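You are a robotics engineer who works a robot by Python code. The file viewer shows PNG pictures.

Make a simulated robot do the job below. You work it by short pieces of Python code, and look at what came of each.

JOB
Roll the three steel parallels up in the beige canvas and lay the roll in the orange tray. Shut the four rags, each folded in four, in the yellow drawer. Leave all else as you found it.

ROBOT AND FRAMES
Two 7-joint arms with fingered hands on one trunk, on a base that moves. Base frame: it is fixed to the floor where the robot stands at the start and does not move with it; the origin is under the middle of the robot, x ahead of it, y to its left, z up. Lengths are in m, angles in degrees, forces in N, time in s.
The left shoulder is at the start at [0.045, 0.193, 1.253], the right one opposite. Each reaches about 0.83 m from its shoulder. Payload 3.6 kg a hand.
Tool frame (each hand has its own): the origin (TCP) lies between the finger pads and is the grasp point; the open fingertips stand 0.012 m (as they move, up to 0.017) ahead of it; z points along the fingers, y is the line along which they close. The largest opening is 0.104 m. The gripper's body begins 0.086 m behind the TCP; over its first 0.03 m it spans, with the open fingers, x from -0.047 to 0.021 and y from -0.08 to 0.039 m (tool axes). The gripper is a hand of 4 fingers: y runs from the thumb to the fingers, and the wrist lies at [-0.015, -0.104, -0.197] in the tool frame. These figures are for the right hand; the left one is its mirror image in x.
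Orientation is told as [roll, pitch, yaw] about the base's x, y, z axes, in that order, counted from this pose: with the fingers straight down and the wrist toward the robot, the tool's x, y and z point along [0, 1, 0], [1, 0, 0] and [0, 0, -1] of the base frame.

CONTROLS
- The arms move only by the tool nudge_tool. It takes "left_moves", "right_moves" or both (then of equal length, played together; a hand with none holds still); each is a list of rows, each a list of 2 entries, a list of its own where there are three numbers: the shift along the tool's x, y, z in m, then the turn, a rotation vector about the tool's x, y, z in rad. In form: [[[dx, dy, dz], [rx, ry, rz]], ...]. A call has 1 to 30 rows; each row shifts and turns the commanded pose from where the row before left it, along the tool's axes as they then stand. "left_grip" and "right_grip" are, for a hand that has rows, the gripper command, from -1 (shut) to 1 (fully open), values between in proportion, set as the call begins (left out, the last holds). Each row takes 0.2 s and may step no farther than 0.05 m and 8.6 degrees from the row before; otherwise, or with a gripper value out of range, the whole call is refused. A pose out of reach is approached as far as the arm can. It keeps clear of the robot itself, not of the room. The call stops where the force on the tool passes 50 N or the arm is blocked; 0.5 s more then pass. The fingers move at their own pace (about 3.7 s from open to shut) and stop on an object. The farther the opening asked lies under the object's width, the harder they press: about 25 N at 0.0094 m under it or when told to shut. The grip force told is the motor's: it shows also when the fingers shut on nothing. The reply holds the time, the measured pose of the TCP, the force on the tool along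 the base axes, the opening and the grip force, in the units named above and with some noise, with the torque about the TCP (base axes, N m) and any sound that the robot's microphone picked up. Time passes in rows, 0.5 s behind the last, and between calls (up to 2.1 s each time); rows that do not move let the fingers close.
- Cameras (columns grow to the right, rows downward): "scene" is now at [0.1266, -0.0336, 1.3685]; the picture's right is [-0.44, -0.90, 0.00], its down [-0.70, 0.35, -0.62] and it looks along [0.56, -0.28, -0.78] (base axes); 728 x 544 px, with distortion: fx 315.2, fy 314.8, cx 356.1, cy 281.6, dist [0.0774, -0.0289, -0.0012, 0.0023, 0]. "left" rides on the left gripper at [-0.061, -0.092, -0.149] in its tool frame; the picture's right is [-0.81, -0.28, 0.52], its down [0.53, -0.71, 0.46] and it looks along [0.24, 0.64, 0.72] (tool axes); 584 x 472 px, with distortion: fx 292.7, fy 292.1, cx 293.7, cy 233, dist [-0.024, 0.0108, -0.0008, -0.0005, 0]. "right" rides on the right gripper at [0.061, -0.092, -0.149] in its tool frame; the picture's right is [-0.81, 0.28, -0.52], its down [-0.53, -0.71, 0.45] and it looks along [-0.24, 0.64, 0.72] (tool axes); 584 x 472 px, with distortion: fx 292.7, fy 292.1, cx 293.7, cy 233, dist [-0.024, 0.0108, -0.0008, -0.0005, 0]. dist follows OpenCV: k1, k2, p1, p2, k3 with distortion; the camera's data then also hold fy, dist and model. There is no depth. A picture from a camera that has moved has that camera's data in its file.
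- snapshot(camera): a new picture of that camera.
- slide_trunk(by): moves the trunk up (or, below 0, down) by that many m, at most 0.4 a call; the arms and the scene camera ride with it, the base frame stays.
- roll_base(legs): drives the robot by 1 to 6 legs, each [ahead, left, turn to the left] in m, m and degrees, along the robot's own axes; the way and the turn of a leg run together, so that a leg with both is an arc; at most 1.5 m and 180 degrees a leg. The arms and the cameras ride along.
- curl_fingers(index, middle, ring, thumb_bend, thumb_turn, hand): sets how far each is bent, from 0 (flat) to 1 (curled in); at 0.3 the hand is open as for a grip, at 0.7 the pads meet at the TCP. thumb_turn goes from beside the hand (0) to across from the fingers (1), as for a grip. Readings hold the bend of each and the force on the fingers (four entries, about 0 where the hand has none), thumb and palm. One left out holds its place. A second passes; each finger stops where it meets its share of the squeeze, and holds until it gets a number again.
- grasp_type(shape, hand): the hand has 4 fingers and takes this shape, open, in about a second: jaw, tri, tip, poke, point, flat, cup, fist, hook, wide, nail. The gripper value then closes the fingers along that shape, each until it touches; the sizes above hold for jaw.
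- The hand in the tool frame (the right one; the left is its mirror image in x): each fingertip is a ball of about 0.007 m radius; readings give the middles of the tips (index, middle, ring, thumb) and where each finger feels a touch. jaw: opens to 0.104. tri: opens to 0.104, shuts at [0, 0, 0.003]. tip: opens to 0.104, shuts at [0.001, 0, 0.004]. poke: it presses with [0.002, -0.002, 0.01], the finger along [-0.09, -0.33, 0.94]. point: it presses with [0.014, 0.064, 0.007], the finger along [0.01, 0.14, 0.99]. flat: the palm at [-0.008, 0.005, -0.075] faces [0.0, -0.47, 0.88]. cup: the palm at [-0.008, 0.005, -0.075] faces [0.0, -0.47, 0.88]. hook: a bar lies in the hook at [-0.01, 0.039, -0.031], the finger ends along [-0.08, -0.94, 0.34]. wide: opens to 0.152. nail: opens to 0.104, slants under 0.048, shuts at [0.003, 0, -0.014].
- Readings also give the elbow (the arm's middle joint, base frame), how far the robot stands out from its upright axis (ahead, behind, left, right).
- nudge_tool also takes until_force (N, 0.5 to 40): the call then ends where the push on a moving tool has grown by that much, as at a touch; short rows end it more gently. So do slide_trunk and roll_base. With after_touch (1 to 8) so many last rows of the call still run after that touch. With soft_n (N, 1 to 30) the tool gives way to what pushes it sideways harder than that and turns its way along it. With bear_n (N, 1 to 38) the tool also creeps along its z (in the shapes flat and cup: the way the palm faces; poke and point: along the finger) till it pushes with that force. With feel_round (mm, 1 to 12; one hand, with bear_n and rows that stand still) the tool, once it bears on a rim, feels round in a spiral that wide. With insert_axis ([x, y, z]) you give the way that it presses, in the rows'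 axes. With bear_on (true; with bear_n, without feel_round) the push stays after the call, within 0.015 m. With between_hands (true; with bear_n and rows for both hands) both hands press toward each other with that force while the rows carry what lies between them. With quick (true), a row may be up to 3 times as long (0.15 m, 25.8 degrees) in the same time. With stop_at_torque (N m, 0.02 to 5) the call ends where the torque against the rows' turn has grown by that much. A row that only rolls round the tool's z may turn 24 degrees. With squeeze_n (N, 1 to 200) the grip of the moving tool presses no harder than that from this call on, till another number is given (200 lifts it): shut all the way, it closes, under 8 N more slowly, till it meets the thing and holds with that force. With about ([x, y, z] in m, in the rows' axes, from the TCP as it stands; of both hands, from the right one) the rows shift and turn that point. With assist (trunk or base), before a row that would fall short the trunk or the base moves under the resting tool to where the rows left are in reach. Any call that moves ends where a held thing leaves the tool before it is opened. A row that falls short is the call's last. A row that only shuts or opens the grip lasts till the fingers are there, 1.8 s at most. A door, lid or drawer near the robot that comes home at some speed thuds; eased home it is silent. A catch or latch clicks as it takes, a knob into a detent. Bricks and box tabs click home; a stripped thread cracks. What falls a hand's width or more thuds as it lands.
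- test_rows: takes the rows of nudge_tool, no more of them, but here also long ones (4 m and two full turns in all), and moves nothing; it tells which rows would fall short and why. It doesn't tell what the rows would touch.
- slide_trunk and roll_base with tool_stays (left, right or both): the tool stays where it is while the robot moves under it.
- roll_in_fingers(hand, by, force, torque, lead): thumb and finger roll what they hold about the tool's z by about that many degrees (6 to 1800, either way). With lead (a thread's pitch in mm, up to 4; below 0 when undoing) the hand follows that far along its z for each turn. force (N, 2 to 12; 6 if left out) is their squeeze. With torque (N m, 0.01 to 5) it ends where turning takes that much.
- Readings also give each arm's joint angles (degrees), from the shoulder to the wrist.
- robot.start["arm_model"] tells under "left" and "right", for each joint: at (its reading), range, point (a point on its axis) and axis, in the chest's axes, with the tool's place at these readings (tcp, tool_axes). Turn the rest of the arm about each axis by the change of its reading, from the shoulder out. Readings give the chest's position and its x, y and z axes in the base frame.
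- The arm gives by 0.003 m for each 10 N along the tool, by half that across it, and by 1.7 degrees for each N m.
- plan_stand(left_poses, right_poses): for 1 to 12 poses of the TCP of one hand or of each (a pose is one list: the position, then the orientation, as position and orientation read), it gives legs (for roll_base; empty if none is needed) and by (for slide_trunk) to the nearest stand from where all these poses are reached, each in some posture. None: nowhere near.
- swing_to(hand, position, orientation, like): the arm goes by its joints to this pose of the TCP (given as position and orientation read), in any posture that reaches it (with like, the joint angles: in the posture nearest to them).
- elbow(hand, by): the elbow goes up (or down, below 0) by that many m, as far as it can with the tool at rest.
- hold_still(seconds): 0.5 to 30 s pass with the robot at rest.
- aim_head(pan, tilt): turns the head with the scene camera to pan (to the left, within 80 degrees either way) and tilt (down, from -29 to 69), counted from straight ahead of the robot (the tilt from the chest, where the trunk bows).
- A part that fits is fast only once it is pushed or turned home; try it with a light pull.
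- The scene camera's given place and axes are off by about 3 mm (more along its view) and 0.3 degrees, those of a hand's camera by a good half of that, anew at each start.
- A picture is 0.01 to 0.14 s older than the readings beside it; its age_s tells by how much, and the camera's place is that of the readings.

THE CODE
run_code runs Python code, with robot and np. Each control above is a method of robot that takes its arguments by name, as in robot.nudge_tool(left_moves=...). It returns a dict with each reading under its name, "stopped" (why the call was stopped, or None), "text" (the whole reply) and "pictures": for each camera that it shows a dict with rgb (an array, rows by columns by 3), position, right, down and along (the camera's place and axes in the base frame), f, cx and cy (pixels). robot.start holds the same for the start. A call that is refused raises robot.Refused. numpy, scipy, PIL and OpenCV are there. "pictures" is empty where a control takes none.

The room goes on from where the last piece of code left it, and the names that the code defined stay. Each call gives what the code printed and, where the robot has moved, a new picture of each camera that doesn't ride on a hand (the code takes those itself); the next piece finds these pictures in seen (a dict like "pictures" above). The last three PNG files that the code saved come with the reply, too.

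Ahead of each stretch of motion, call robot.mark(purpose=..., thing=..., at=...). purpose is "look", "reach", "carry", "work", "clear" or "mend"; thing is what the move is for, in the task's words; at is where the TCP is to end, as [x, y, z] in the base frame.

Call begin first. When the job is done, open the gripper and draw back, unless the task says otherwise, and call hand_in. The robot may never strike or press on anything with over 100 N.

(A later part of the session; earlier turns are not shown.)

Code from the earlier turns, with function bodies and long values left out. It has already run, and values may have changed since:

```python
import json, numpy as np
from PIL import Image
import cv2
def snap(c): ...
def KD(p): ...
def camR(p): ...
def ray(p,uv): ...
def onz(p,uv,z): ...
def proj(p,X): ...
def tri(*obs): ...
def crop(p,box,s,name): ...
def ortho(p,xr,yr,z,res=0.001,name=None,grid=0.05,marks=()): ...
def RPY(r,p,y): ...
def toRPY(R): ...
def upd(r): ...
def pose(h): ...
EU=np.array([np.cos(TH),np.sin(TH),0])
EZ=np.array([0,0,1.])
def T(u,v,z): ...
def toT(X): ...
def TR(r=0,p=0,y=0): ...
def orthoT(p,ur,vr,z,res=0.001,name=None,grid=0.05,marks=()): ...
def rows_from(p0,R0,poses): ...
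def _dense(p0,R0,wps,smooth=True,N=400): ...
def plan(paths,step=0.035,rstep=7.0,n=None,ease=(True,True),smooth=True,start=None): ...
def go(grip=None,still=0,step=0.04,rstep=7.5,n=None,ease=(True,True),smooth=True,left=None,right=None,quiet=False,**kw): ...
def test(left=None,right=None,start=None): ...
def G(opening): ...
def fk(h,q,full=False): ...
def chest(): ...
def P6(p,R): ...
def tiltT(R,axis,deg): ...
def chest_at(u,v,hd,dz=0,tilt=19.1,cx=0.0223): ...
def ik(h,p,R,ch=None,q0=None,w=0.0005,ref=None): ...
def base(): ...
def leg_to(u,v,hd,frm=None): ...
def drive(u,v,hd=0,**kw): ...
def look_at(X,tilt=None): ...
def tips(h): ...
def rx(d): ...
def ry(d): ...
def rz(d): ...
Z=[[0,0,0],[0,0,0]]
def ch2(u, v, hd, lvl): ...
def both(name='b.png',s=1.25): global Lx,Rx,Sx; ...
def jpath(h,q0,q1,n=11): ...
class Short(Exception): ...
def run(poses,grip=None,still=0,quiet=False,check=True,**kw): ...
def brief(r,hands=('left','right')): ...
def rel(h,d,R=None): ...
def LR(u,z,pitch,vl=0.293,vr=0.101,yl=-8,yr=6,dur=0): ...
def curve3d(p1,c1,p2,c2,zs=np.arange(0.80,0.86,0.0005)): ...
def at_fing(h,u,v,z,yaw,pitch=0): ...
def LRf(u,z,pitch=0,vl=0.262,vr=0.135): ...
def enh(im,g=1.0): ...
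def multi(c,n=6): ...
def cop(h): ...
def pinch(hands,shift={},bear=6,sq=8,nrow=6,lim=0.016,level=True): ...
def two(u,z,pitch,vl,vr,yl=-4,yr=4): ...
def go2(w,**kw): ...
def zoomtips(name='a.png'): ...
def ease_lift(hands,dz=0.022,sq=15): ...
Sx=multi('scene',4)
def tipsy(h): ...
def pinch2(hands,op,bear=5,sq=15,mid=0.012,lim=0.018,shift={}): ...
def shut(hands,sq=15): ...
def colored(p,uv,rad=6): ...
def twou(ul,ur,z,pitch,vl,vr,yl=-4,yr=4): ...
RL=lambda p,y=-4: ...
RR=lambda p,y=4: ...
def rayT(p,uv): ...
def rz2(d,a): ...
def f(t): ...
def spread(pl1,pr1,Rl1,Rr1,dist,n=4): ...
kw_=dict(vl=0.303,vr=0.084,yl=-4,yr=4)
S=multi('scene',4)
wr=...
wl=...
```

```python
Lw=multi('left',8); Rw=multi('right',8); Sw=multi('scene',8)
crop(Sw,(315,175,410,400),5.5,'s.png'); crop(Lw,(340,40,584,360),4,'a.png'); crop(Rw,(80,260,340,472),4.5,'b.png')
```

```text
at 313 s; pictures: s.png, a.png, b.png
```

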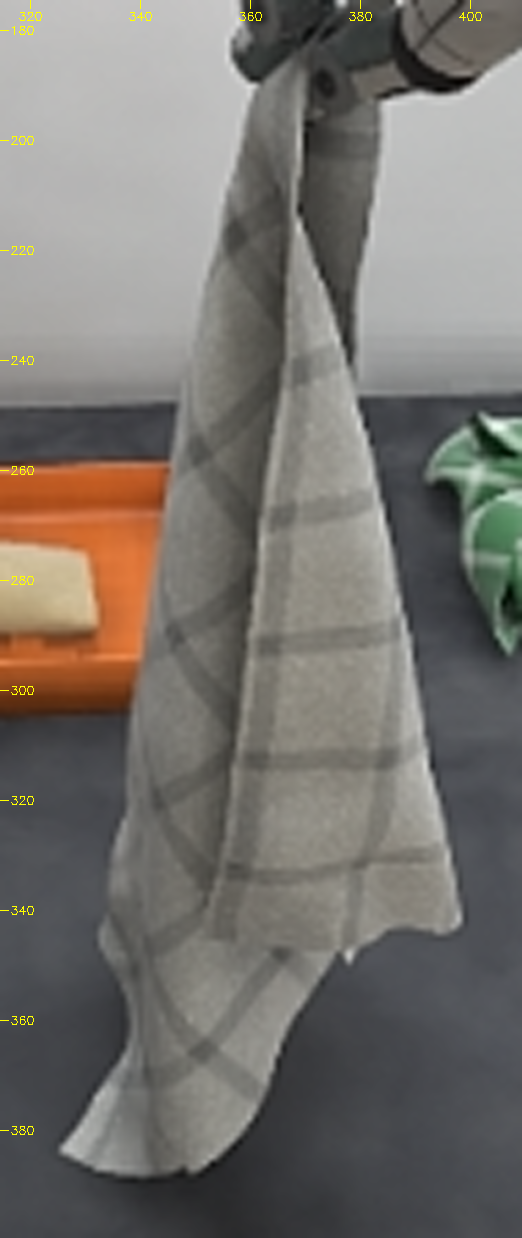

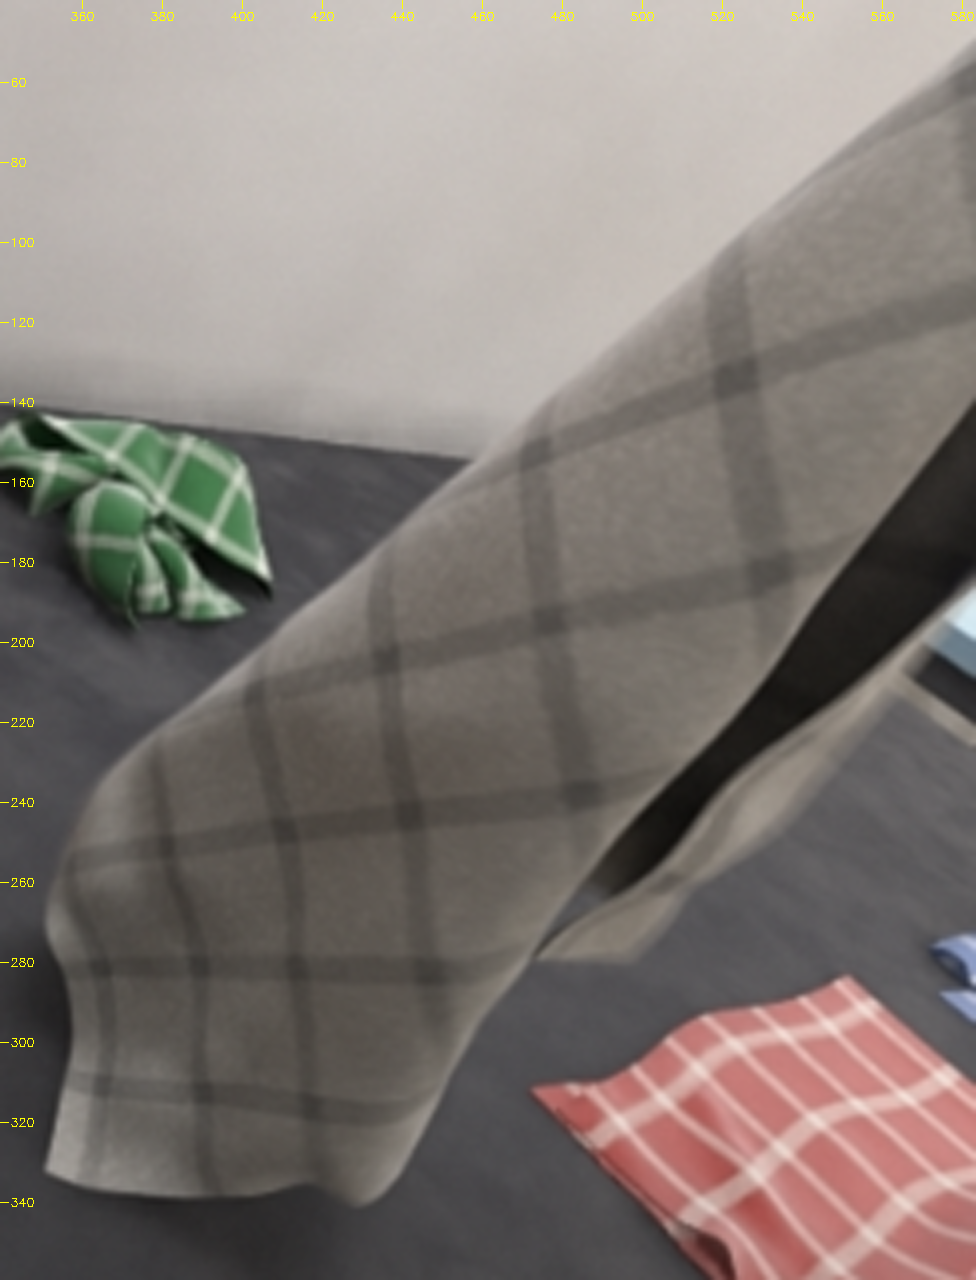

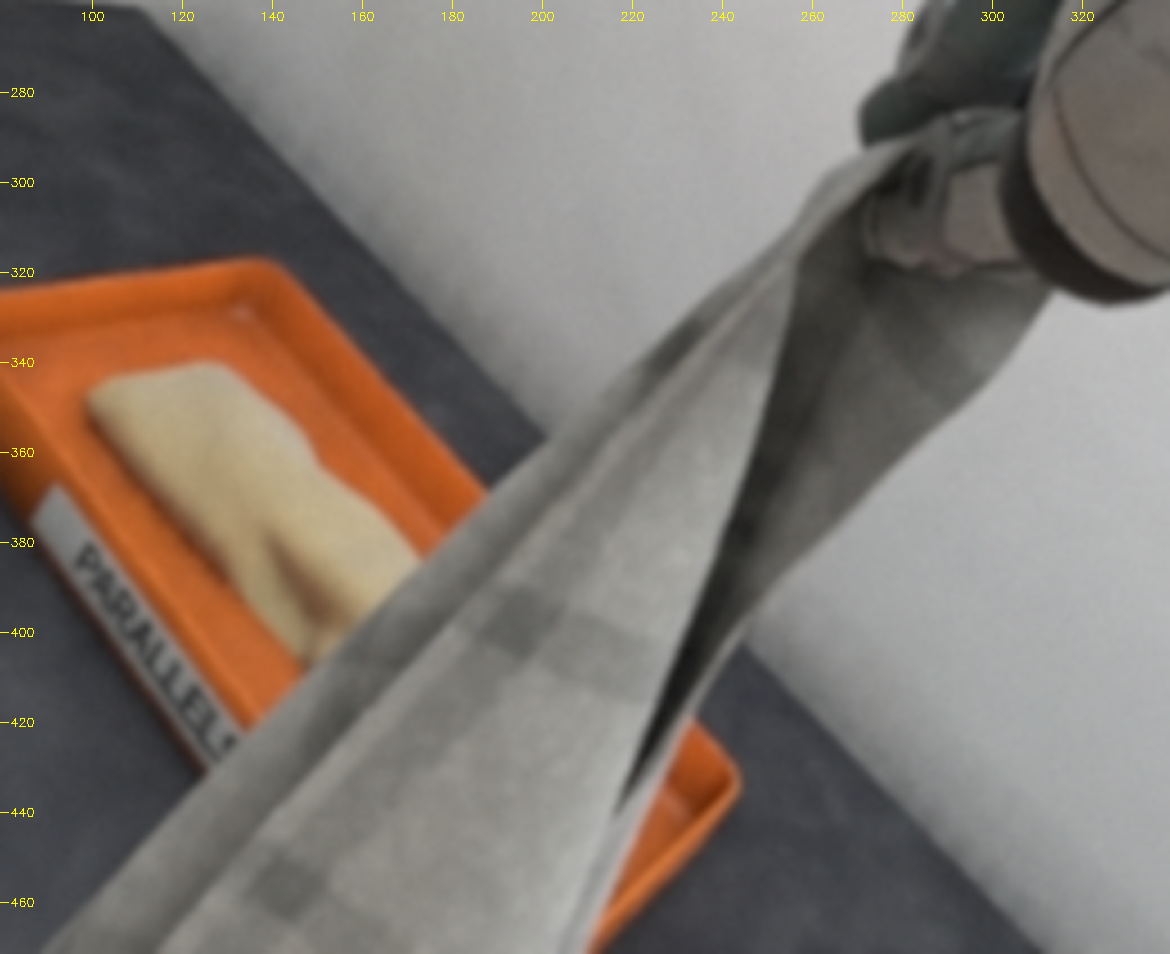

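```python
def epi(Pa,uv,Pb,cands):
    out=[]
    for q in cands:
        o=tri((Pa,uv),(Pb,q)); out.append((round(float(np.sum(o[1])),4),q,toT(o[0]).round(3).tolist()))
    return sorted(out)[:2]
Lc=[(447,283),(484,238),(532,182),(441,243),(477,194),(523,132),(413,282),(418,316),(389,313),(411,247),(436,204),(473,152),(389,281),(351,332)]
for s in [(351,365),(366,349),(352,333),(343,320),(346,290),(350,256),(326,384),(341,348)]: print(s,epi(Sw,s,Lw,Lc))
print()
Lc=[(472,281),(494,265),(508,260),(497,279),(525,232),(530,243),(563,207),(487,268)]
for s in [(352,345),(358,332),(378,333),(378,347.5),(360,312),(384,312),(362,291),(398,342)]: print(s,epi(Sw,s,Lw,Lc))
print(epi(Sw,(366,243),Rw,[(193,398)]),epi(Sw,(364,268),Rw,[(144,456)]))
```

```text
(351, 365) [(0.0074, (418, 316), [0.145, 0.188, 0.872]), (0.01, (389, 313), [0.173, 0.187, 0.835])]
(366, 349) [(0.0012, (447, 283), [0.157, 0.159, 0.907]), (0.0022, (413, 282), [0.189, 0.156, 0.867])]
(352, 333) [(0.014, (411, 247), [0.203, 0.182, 0.911]), (0.0194, (441, 243), [0.177, 0.183, 0.942])]
(343, 320) [(0.0026, (441, 243), [0.177, 0.199, 0.96]), (0.0042, (484, 238), [0.149, 0.198, 0.991])]
(346, 290) [(0.0034, (532, 182), [0.156, 0.192, 1.047]), (0.006, (477, 194), [0.187, 0.192, 1.017])]
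(350, 256) [(0.009, (523, 132), [0.197, 0.184, 1.075]), (0.0242, (473, 152), [0.227, 0.182, 1.047])]
(326, 384) [(0.006, (351, 332), [0.166, 0.236, 0.801]), (0.0334, (418, 316), [0.118, 0.227, 0.892])]
(341, 348) [(0.0018, (389, 281), [0.189, 0.204, 0.876]), (0.0036, (413, 282), [0.166, 0.204, 0.904])]

(352, 345) [(0.0028, (472, 281), [0.133, 0.185, 0.947]), (0.0068, (497, 279), [0.119, 0.185, 0.966])]
(358, 332) [(0.0024, (494, 265), [0.136, 0.175, 0.971]), (0.0032, (508, 260), [0.129, 0.175, 0.982])]
(378, 333) [(0.0018, (508, 260), [0.139, 0.141, 0.967]), (0.0044, (494, 265), [0.146, 0.14, 0.955])]
(378, 347.5) [(0.0004, (472, 281), [0.147, 0.139, 0.921]), (0.0052, (497, 279), [0.131, 0.141, 0.943])]
(360, 312) [(0.0028, (525, 232), [0.141, 0.171, 1.01]), (0.012, (530, 243), [0.134, 0.172, 1.01])]
(384, 312) [(0.0042, (525, 232), [0.153, 0.131, 0.996]), (0.0146, (530, 243), [0.145, 0.133, 0.996])]
(362, 291) [(0.0134, (563, 207), [0.14, 0.169, 1.046]), (0.036, (525, 232), [0.151, 0.169, 1.023])]
(398, 342) [(0.003, (487, 268), [0.157, 0.102, 0.924]), (0.0072, (494, 265), [0.153, 0.103, 0.932])]
[(0.0006, (193, 398), [0.161, 0.163, 1.124])] [(0.0008, (144, 456), [0.154, 0.165, 1.086])]
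at 313 s; pictures: none, as the robot has not moved
```

```python
RLn=TR(0,0,0)@ry(-75); tgt=T(0.130,0.166,0.965)
robot.mark(purpose='reach',thing='white rag',at=tgt.round(3).tolist())
go(left=[(tgt-0.10*RLn[:,2]-0.004*EU,TR(0,0,-1)@ry(-70)),(tgt-0.035*RLn[:,2],RLn)],grip={'left':G(0.028)},step=0.03,rstep=6,still=1)
Lw=multi('left',4); Sw=multi('scene',4)
a=crop(Lw,(250,190,430,370),4,None); b=crop(Sw,(300,270,410,390),6,None)
Image.fromarray(np.hstack([a,b])).save('a.png'); print([toT(t).round(3) for t in tips('left')])
```

```text
t=315.6 stopped=None
 left: T[0.1303 0.1997 0.9735] rpyT[-74.9   0.1   0. ] F[-0.3, 0.8, 0.2] open 0.029 gf 0.1 ff [0.0, 0.0, 0.0, 0.0, 0.0, 0.0] q[43, 31, -30, 106, 71, -32, 48]
[array([0.151, 0.193, 0.981]), array([0.152, 0.198, 0.964]), array([0.123, 0.259, 0.963]), array([0.108, 0.197, 0.973])]
at 316 s; pictures: scene, a.png
```

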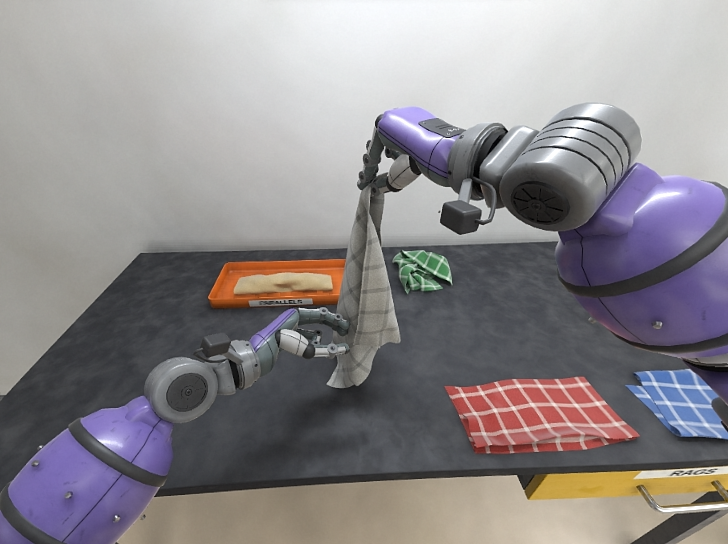

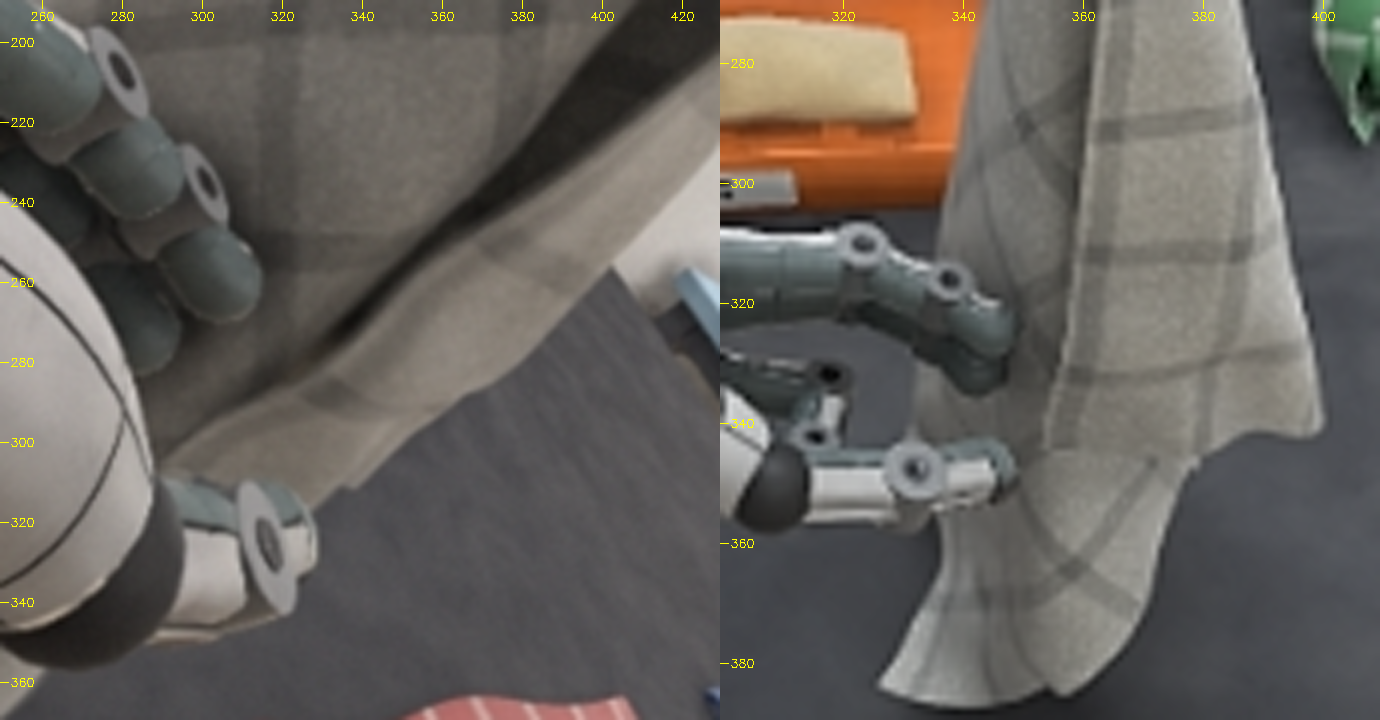

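```python
for a_,b_ in (((289,305),(353.5,344.5)),((322,288),(358,333)),((371,246),(360,312))):
    o=tri((Lw,a_),(Sw,b_)); print(toT(o[0]).round(4),o[1])
go(left=[(tgt+0.001*RLn[:,2],RLn)],step=0.012)
Lw=multi('left',4); Sw=multi('scene',4)
a=crop(Lw,(250,190,430,370),4,None); b=crop(Sw,(300,270,410,390),6,None)
Image.fromarray(np.hstack([a,b])).save('a.png'); print([toT(t).round(3) for t in tips('left')])
```

```text
[0.1352 0.1821 0.9476] [0.0024, 0.0024]
[0.1342 0.1748 0.9747] [0.0017, 0.0017]
[0.1369 0.1722 1.0186] [0.0023, 0.0023]
t=317.7 stopped=None
 left: T[0.1297 0.1655 0.9652] rpyT[-74.9   0.1  -0.1] F[-0.4, 0.7, 0.2] open 0.029 gf 0.0 ff [0.0, 0.0, 0.1, 0.1, 0.1, 0.1] q[43, 26, -32, 104, 63, -32, 51]
[array([0.151, 0.159, 0.972]), array([0.151, 0.164, 0.955]), array([0.122, 0.225, 0.955]), array([0.107, 0.163, 0.965])]
at 318 s; pictures: scene, a.png
```

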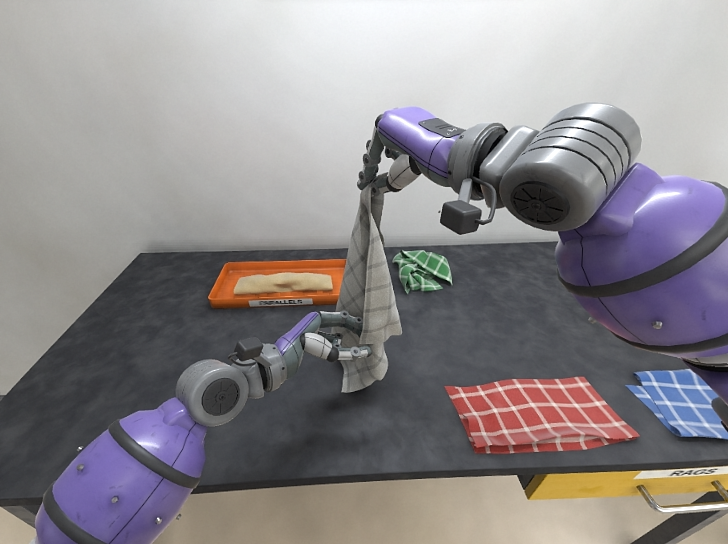

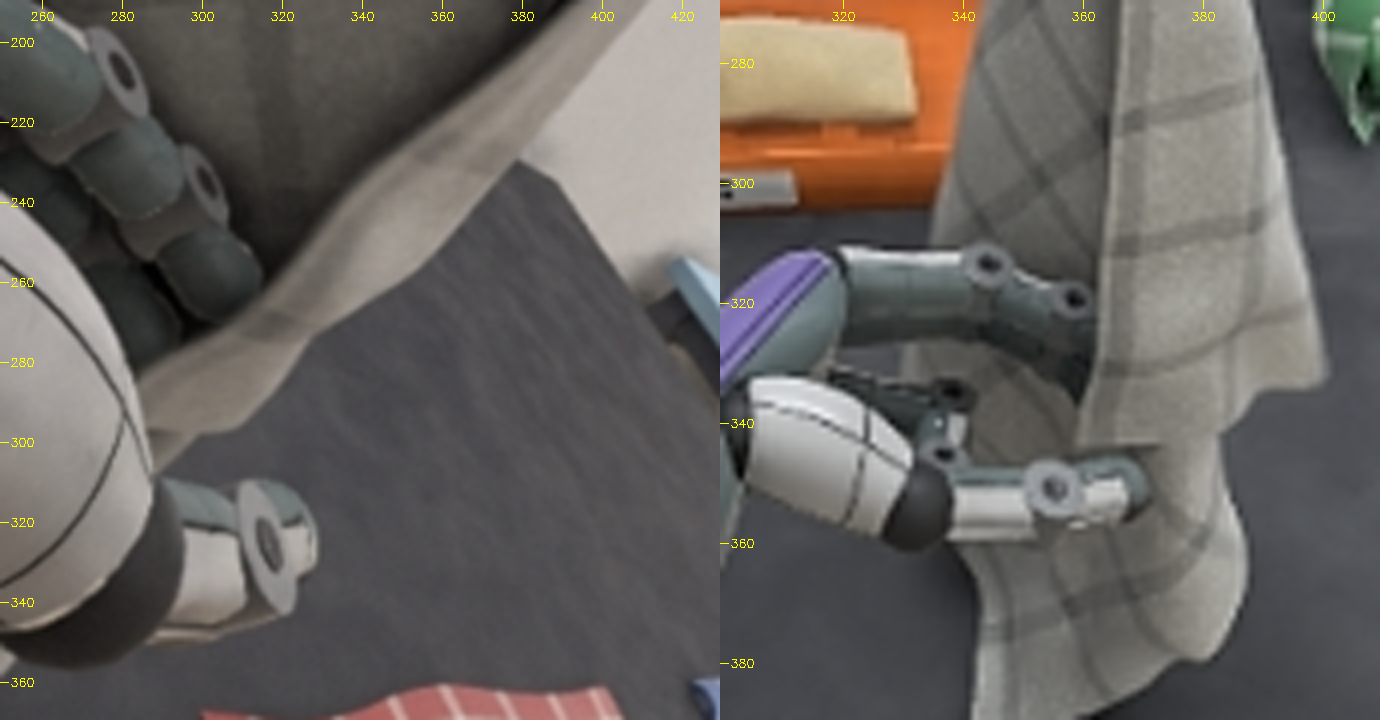

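```python
go(left=[(tgt+0.009*RLn[:,2]+0.002*EZ,RLn)],n=4,grip={'left':G(0.012)})
Lw=multi('left',4); Sw=multi('scene',4)
a=crop(Lw,(250,190,430,370),4,None); b=crop(Sw,(300,270,410,390),6,None)
Image.fromarray(np.hstack([a,b])).save('a.png'); print([toT(t).round(3) for t in tips('left')])
```

```text
t=320.4 stopped=None
 left: T[0.1305 0.1569 0.9644] rpyT[-74.9   0.1  -0.1] F[-0.1, 1.0, 0.2] open 0.0129 gf 0.1 ff [0.0, 0.0, 0.0, 0.1, 0.0, 0.0] q[43, 24, -32, 104, 62, -32, 52]
[array([0.142, 0.151, 0.972]), array([0.143, 0.156, 0.954]), array([0.124, 0.218, 0.955]), array([0.116, 0.155, 0.964])]
at 321 s; pictures: scene, a.png
```

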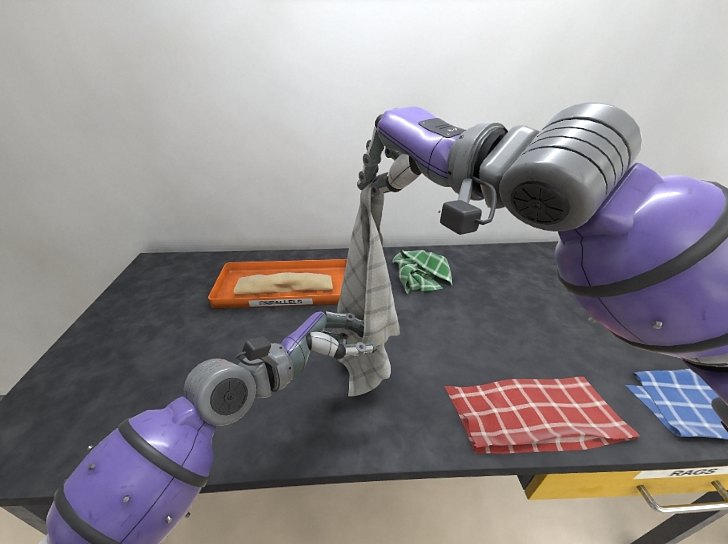

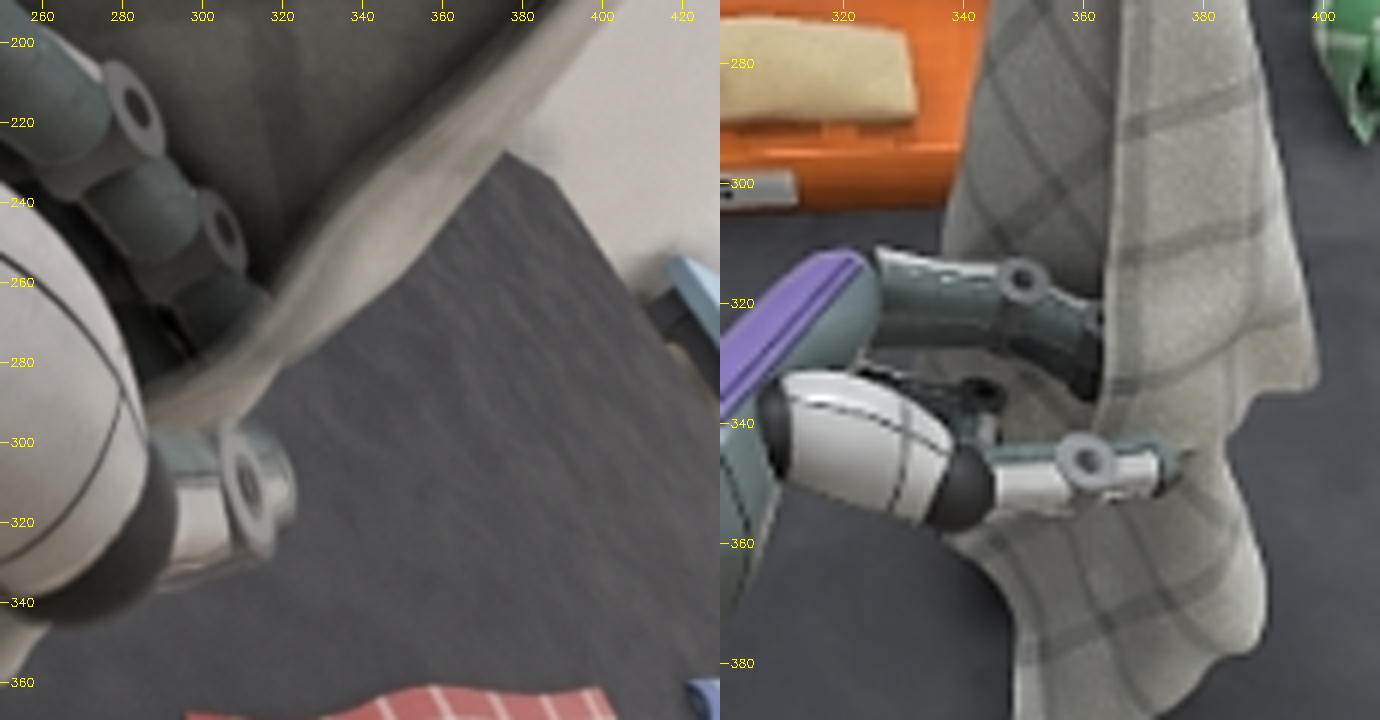

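```python
r=upd(robot.nudge_tool(left_moves=[[[-0.0015,0,0],[0,0,0]],[[-0.0015,0,0],[0,0,0]],Z,Z],left_grip=-1,squeeze_n=15)); brief(r); print(tipsy('left'))
Lw=multi('left',3); Sw=multi('scene',3)
a=crop(Lw,(250,190,430,370),4,None); b=crop(Sw,(300,270,410,390),6,None)
Image.fromarray(np.hstack([a,b])).save('a.png'); print(np.linalg.norm(pose('left')[0]-pose('right')[0]))
```

```text
t=322.8 stopped=None
 left: T[0.1304 0.156  0.967 ] rpyT[-74.9   0.1   0. ] F[-0.2, 0.9, 0.0] open 0.0 gf 14.5 ff [0.0, 0.0, 0.0, 0.0, 0.0, 0.1] q[44, 24, -32, 104, 61, -32, 52]
 right: T[0.1872 0.1599 1.2015] rpyT[ -0.  -45.6  35.1] F[0.0, 0.3, -0.2] open 0.0 gf 14.7 ff [0.0, 0.0, 0.1, 0.0, 0.0, 0.0] q[81, 39, -38, 119, 41, -53, 30]
[[0.0001, 0.0029], [0.0015, 0.0042], [-0.0085, 0.0047]]
0.24130631985093143
at 323 s; pictures: scene, a.png
```

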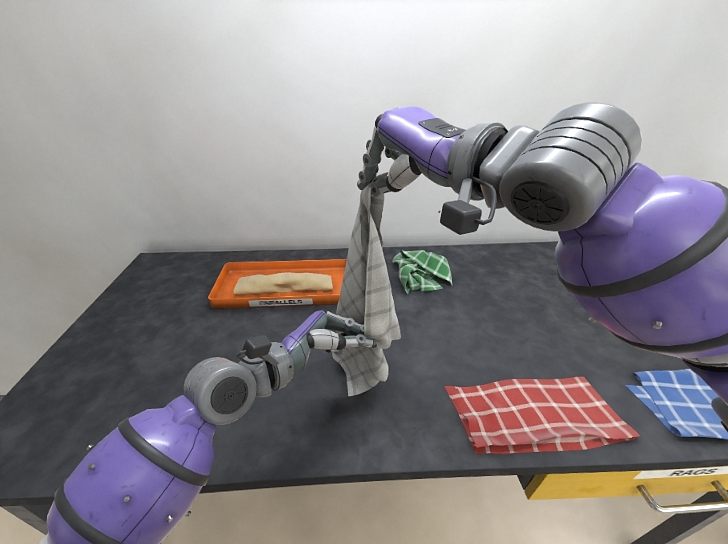

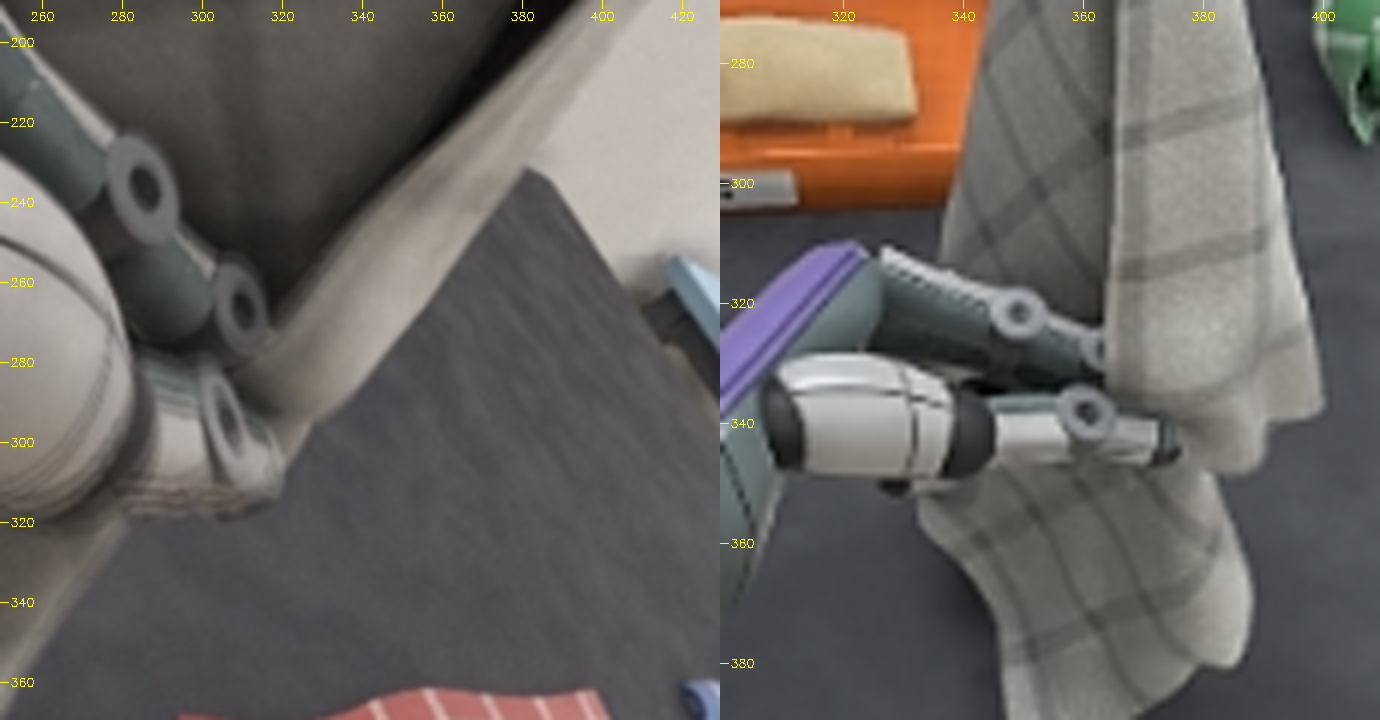

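```python
wl,wr=spread(T(0.13,0.339,1.11),T(0.13,0.101,1.11),TR(0,0,-4)@rx(-20),TR(0,0,4)@rx(-20),0.225)
for (a,A),(b,B) in zip(wl,wr): print(toT(a).round(3),toT(b).round(3),ik('left',a,A)[:3],ik('right',b,B)[:3])
robot.mark(purpose='work',thing='white rag',at=T(0.0,0.22,1.11).round(3).tolist())
go(left=wl,right=wr,rstep=6)
drive(-0.52,0.22,0)
look_at(T(0.08,0.22,0.86))
both()
Image.fromarray(cv2.resize(Sx['rgb'],None,fx=1.8,fy=1.8,interpolation=cv2.INTER_CUBIC)).save('s.png')
```

```text
[0.127 0.215 0.989] [0.176 0.132 1.192] (array([ 46.,  32., -28., 116.,  47., -48.,  60.]), 0.0, 0.0) (array([ 83.,  41., -37., 123.,  39., -65.,  37.]), 0.0, 0.0)
[0.126 0.268 1.019] [0.163 0.11  1.175] (array([ 53.,  39., -28., 125.,  41., -64.,  61.]), 0.0, 0.0) (array([ 84.,  42., -39., 126.,  37., -76.,  43.]), 0.0, 0.0)
[0.127 0.308 1.061] [0.147 0.101 1.146] (array([ 65.,  42., -31., 130.,  36., -82.,  57.]), 0.0, 0.0) (array([ 84.,  40., -41., 129.,  34., -88.,  49.]), 0.0, 0.0)
[0.13  0.339 1.11 ] [0.13  0.101 1.11 ] (array([ 78.,  40., -36., 131.,  31., -98.,  49.]), 0.0, 0.0) (array([ 87.,  38., -49., 130.,  31., -98.,  59.]), 0.0, 0.0)
t=326.6 stopped=None
 left: T[0.129  0.3397 1.1096] rpyT[ -0.1 -20.4  -4. ] F[0.0, 0.1, -0.5] open 0.0 gf 15.7 ff [0.1, 0.0, 0.0, 0.1, 0.0, 0.1] q[79, 42, -39, 132, 32, -96, 52]
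 right: T[0.1296 0.101  1.1101] rpyT[ -0.2 -20.    4. ] F[0.3, 0.3, -0.1] open 0.0 gf 15.0 ff [0.0, 0.0, 0.0, 0.0, 0.1, 0.0] q[84, 36, -46, 130, 29, -100, 55]
t=328.3 stopped=None
 left: T[-0.0011  0.3584  1.1096] rpyT[ -0.3 -20.4  -4.1] F[-0.4, 0.2, -0.2] open 0.0 gf 15.3 ff [0.1, 0.0, 0.0, 0.0, 0.1, 0.0] q[79, 42, -38, 132, 32, -96, 52]
 right: T[-0.0013  0.119   1.1108] rpyT[ -0.3 -19.8   3.9] F[-0.2, 0.5, -0.2] open 0.0 gf 15.1 ff [0.1, 0.0, 0.0, 0.0, 0.1, 0.0] q[84, 36, -45, 130, 30, -100, 55]
base [-0.519  0.218  0.04 ] out [0.55, 0.26, 0.46, 0.43]
head [0.1, 45.2]
at 330 s; pictures: scene, b.png, s.png
```

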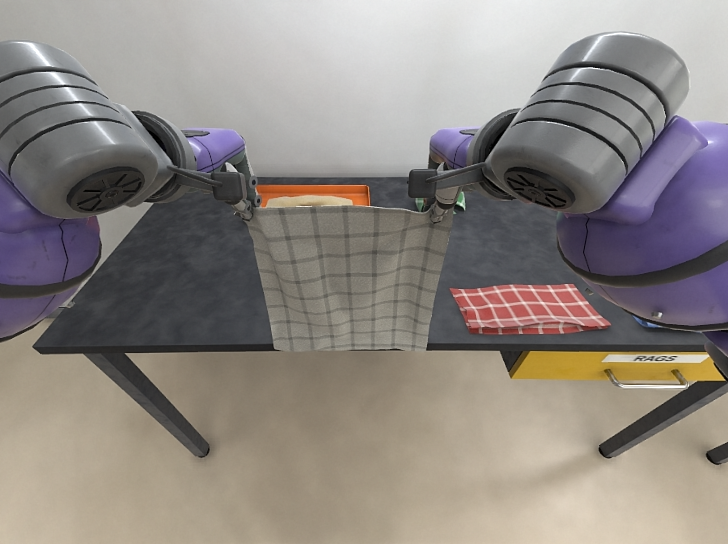

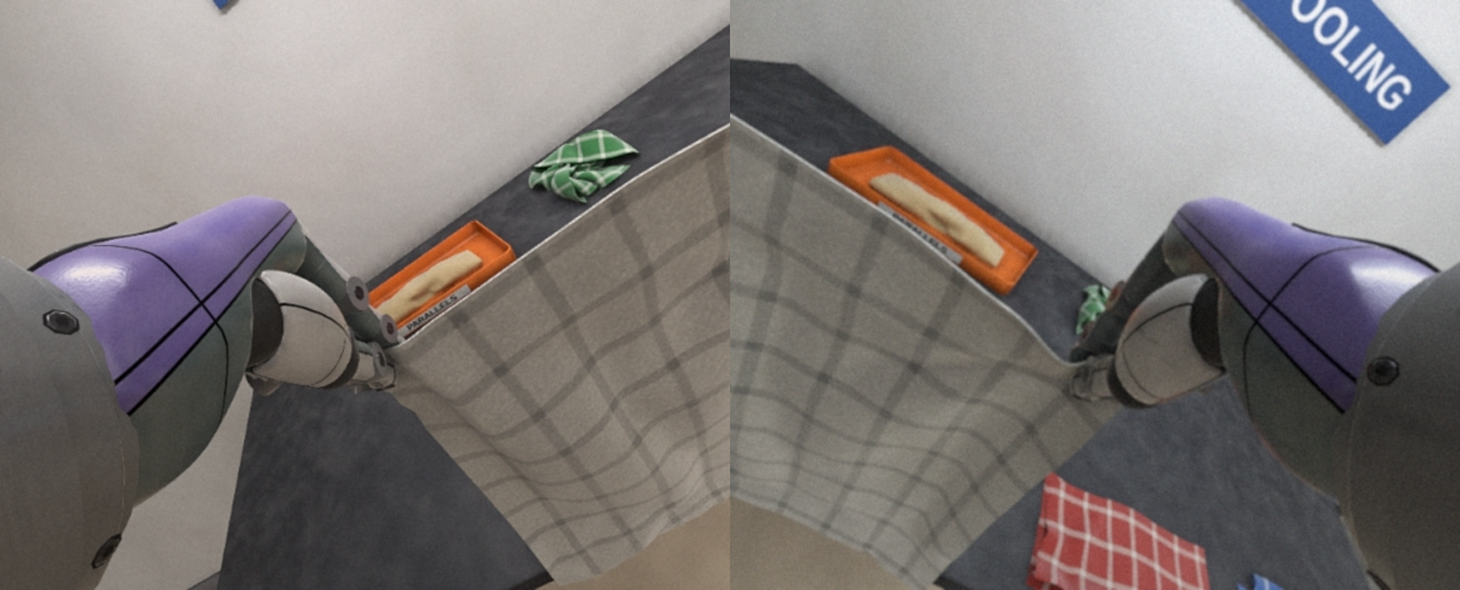

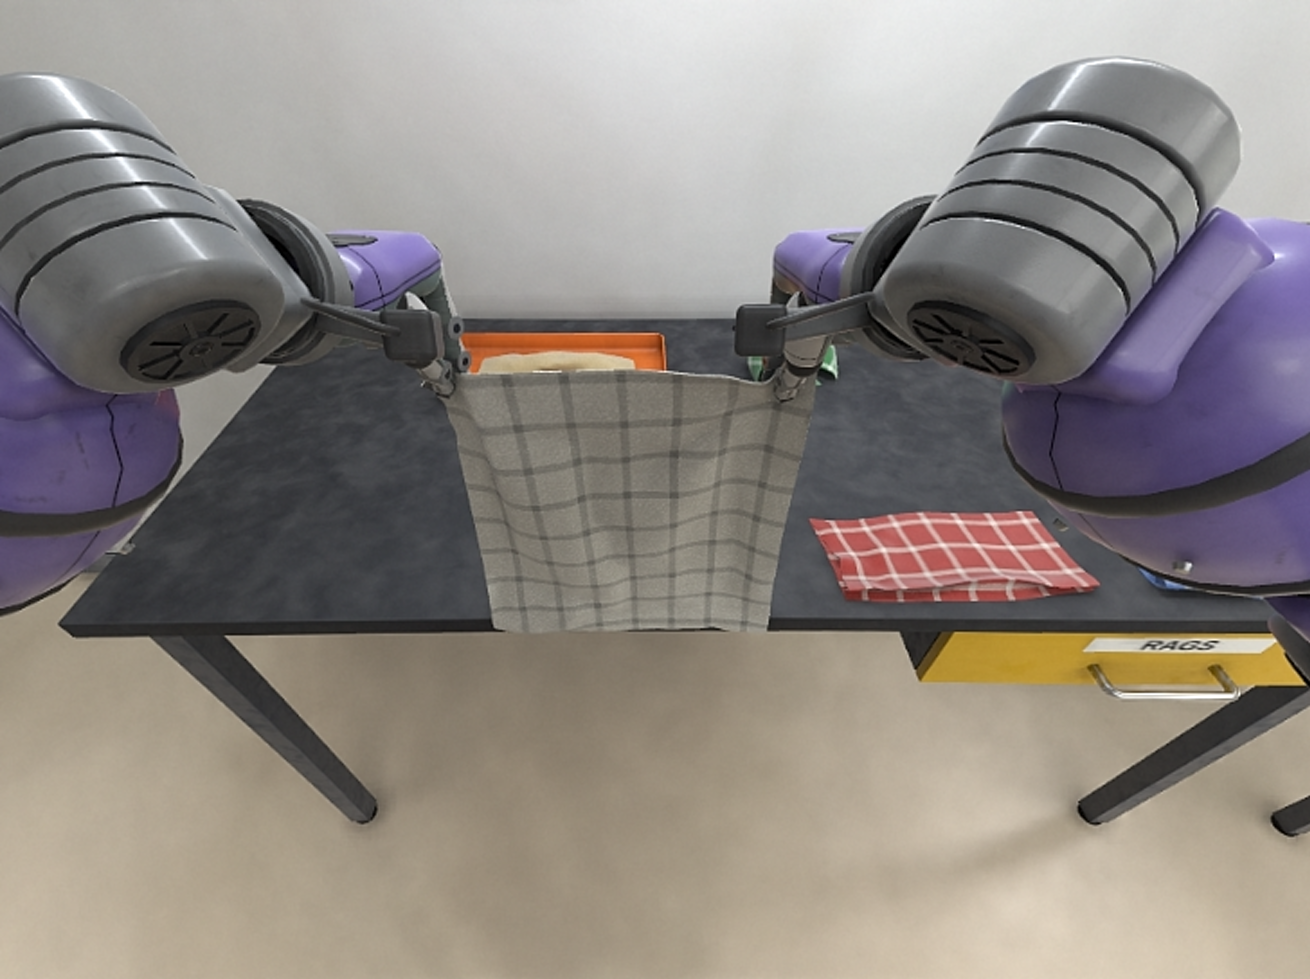

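```python
kw_=dict(vl=0.351,vr=0.110,yl=-4,yr=4)
robot.mark(purpose='work',thing='white rag',at=T(0.21,0.23,0.90).round(3).tolist())
go2([two(-0.018,1.07,-20,**kw_),two(0.0,1.035,-18,**kw_),two(0.11,0.965,-12,**kw_),two(0.205,0.905,-10,**kw_)],step=0.022,rstep=5)
both()
S=multi('scene',4)
orthoT(S,(-0.05,0.32),(0.0,0.46),0.803,0.0005,'a.png')
```

```text
t=333.7 stopped=None
 left: T[0.2052 0.3512 0.9053] rpyT[  0.3 -10.2  -4.4] F[-0.4, 0.1, -0.5] open 0.0 gf 14.2 ff [0.1, 0.1, 0.0, 0.0, 0.1, 0.0] q[82, 19, -49, 61, 28, -54, 30]
 right: T[0.205  0.1094 0.905 ] rpyT[  0.1 -10.1   4. ] F[-0.3, 0.6, -0.1] open 0.0 gf 14.6 ff [0.0, 0.1, 0.1, 0.0, 0.0, 0.0] q[84, 18, -54, 60, 28, -54, 34]
at 335 s; pictures: scene, b.png, a.png
```

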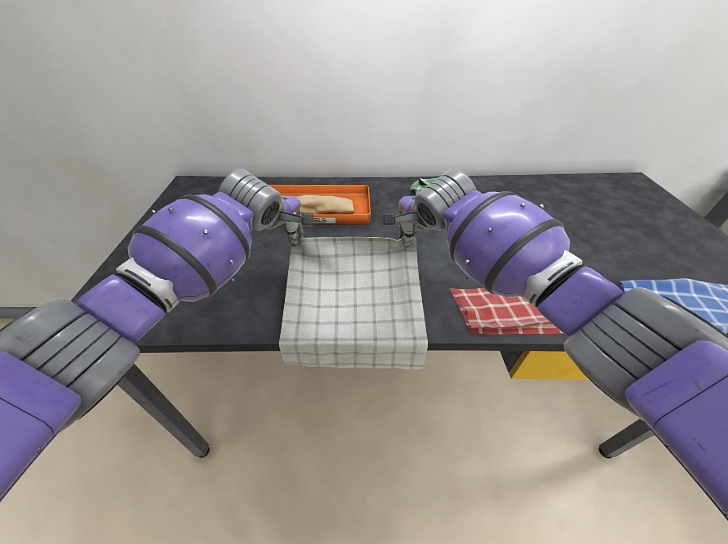

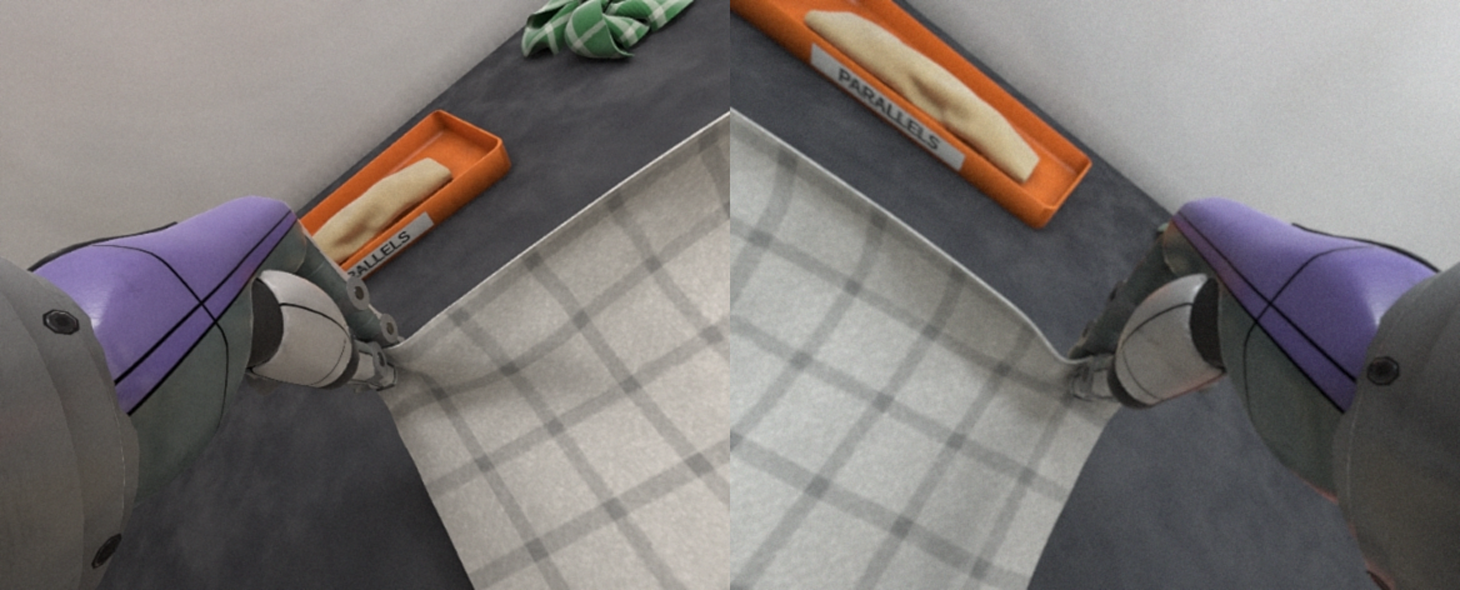

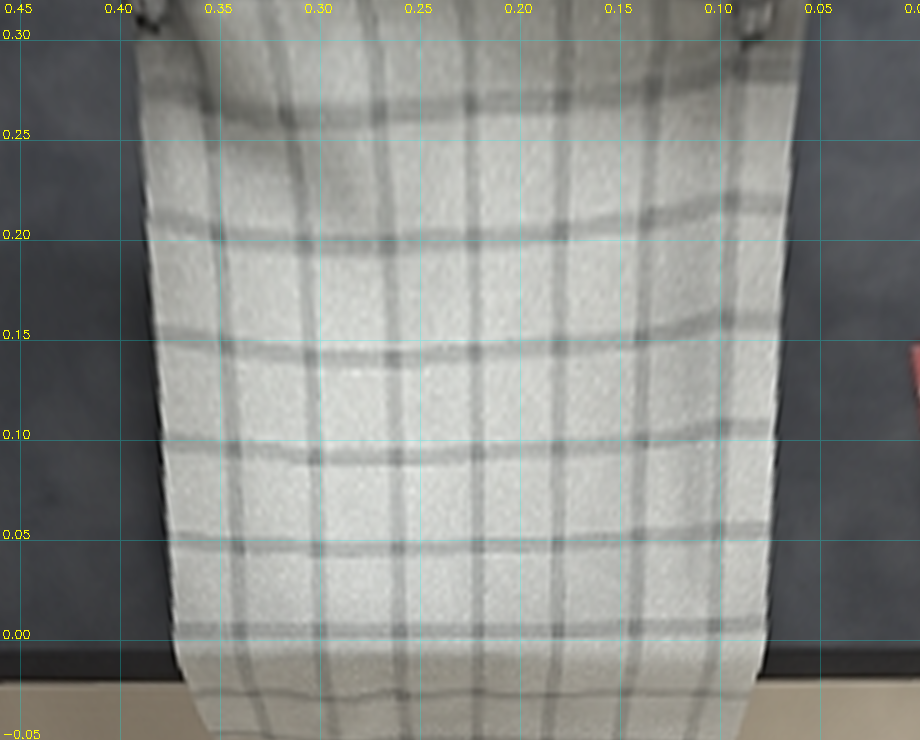

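```python
b=base(); drive(b[0]+0.07,b[1],0)
S=multi('scene',4)
orthoT(S,(-0.05,0.32),(0.0,0.46),0.803,0.0005,'a.png')
```

```text
t=335.9 stopped=None
 left: T[0.2762 0.3501 0.9044] rpyT[  0.3 -10.2  -4.4] F[-0.1, -0.2, -0.4] open 0.0 gf 14.9 ff [0.0, 0.0, 0.0, 0.0, 0.1, 0.0] q[82, 19, -49, 61, 28, -54, 30]
 right: T[0.2756 0.1081 0.9044] rpyT[  0.1 -10.1   3.9] F[0.4, 0.4, -0.2] open 0.0 gf 15.2 ff [0.0, 0.0, 0.1, 0.0, 0.0, 0.2] q[84, 18, -54, 60, 28, -54, 34]
base [-0.452  0.222 -0.16 ] out [0.76, 0.26, 0.35, 0.34]
at 336 s; pictures: scene, a.png
```

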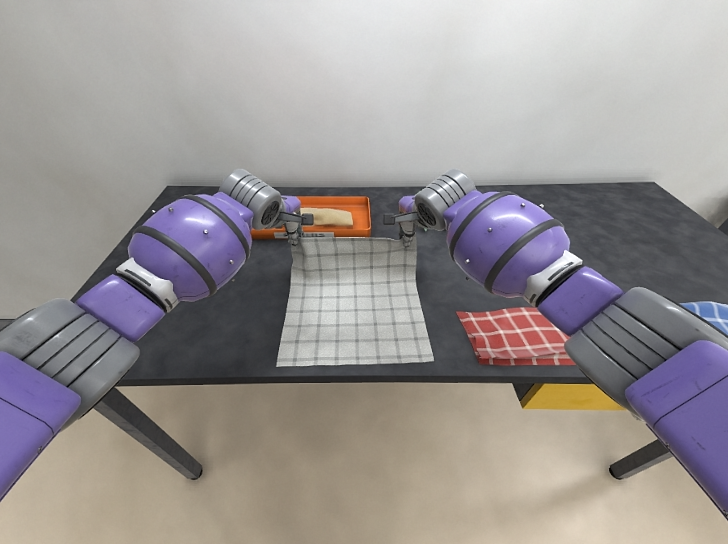

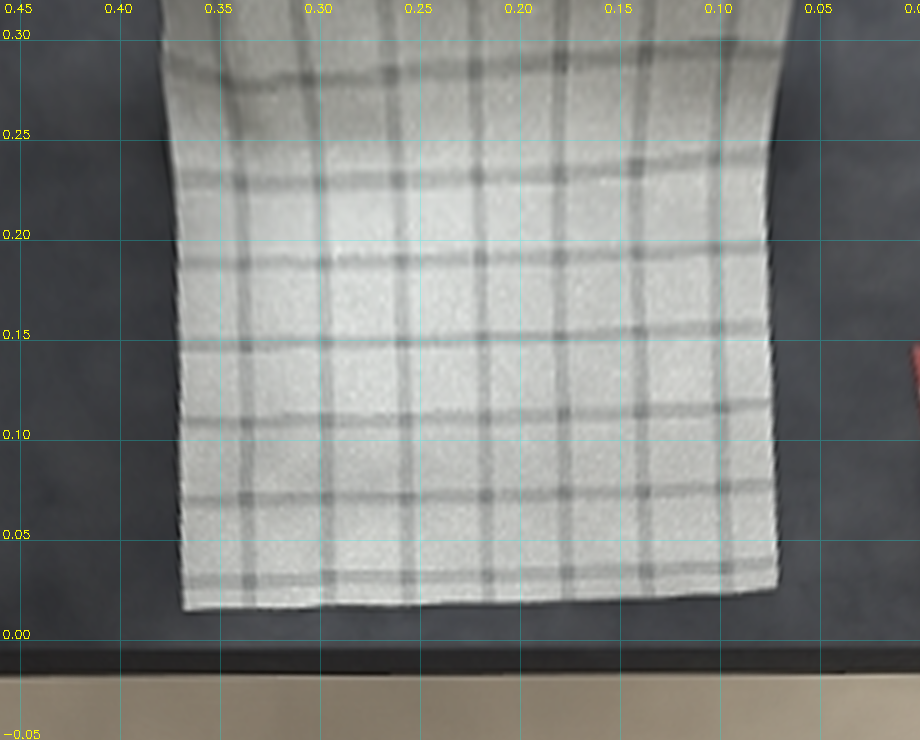

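```python
kw_=dict(vl=0.338,vr=0.096,yl=-2,yr=6)
robot.mark(purpose='work',thing='white rag',at=T(0.045,0.217,0.824).round(3).tolist())
go2([twou(0.215,0.22,0.918,-16,vl=0.344,vr=0.102),twou(0.145,0.155,0.915,-25,**kw_),twou(0.082,0.092,0.870,-36,**kw_),twou(0.046,0.056,0.828,-44,**kw_)],step=0.02,rstep=5)
both()
S=multi('scene',4)
orthoT(S,(-0.05,0.25),(0.0,0.46),0.803,0.0005,'a.png')
```

```text
t=339.6 stopped=None
 left: T[0.0448 0.3383 0.8286] rpyT[  0.1 -44.   -2.2] F[-0.1, 0.3, -0.3] open 0.0 gf 14.7 ff [0.0, 0.0, 0.1, 0.0, 0.0, 0.0] q[26, 35, -47, 111, -57, -48, 87]
 right: T[0.0553 0.0962 0.8286] rpyT[ -0.2 -44.    6.2] F[0.2, 0.3, 0.0] open 0.0 gf 14.5 ff [0.0, 0.0, 0.0, 0.0, 0.1, 0.0] q[28, 37, -46, 109, -55, -42, 88]
at 340 s; pictures: scene, b.png, a.png
```

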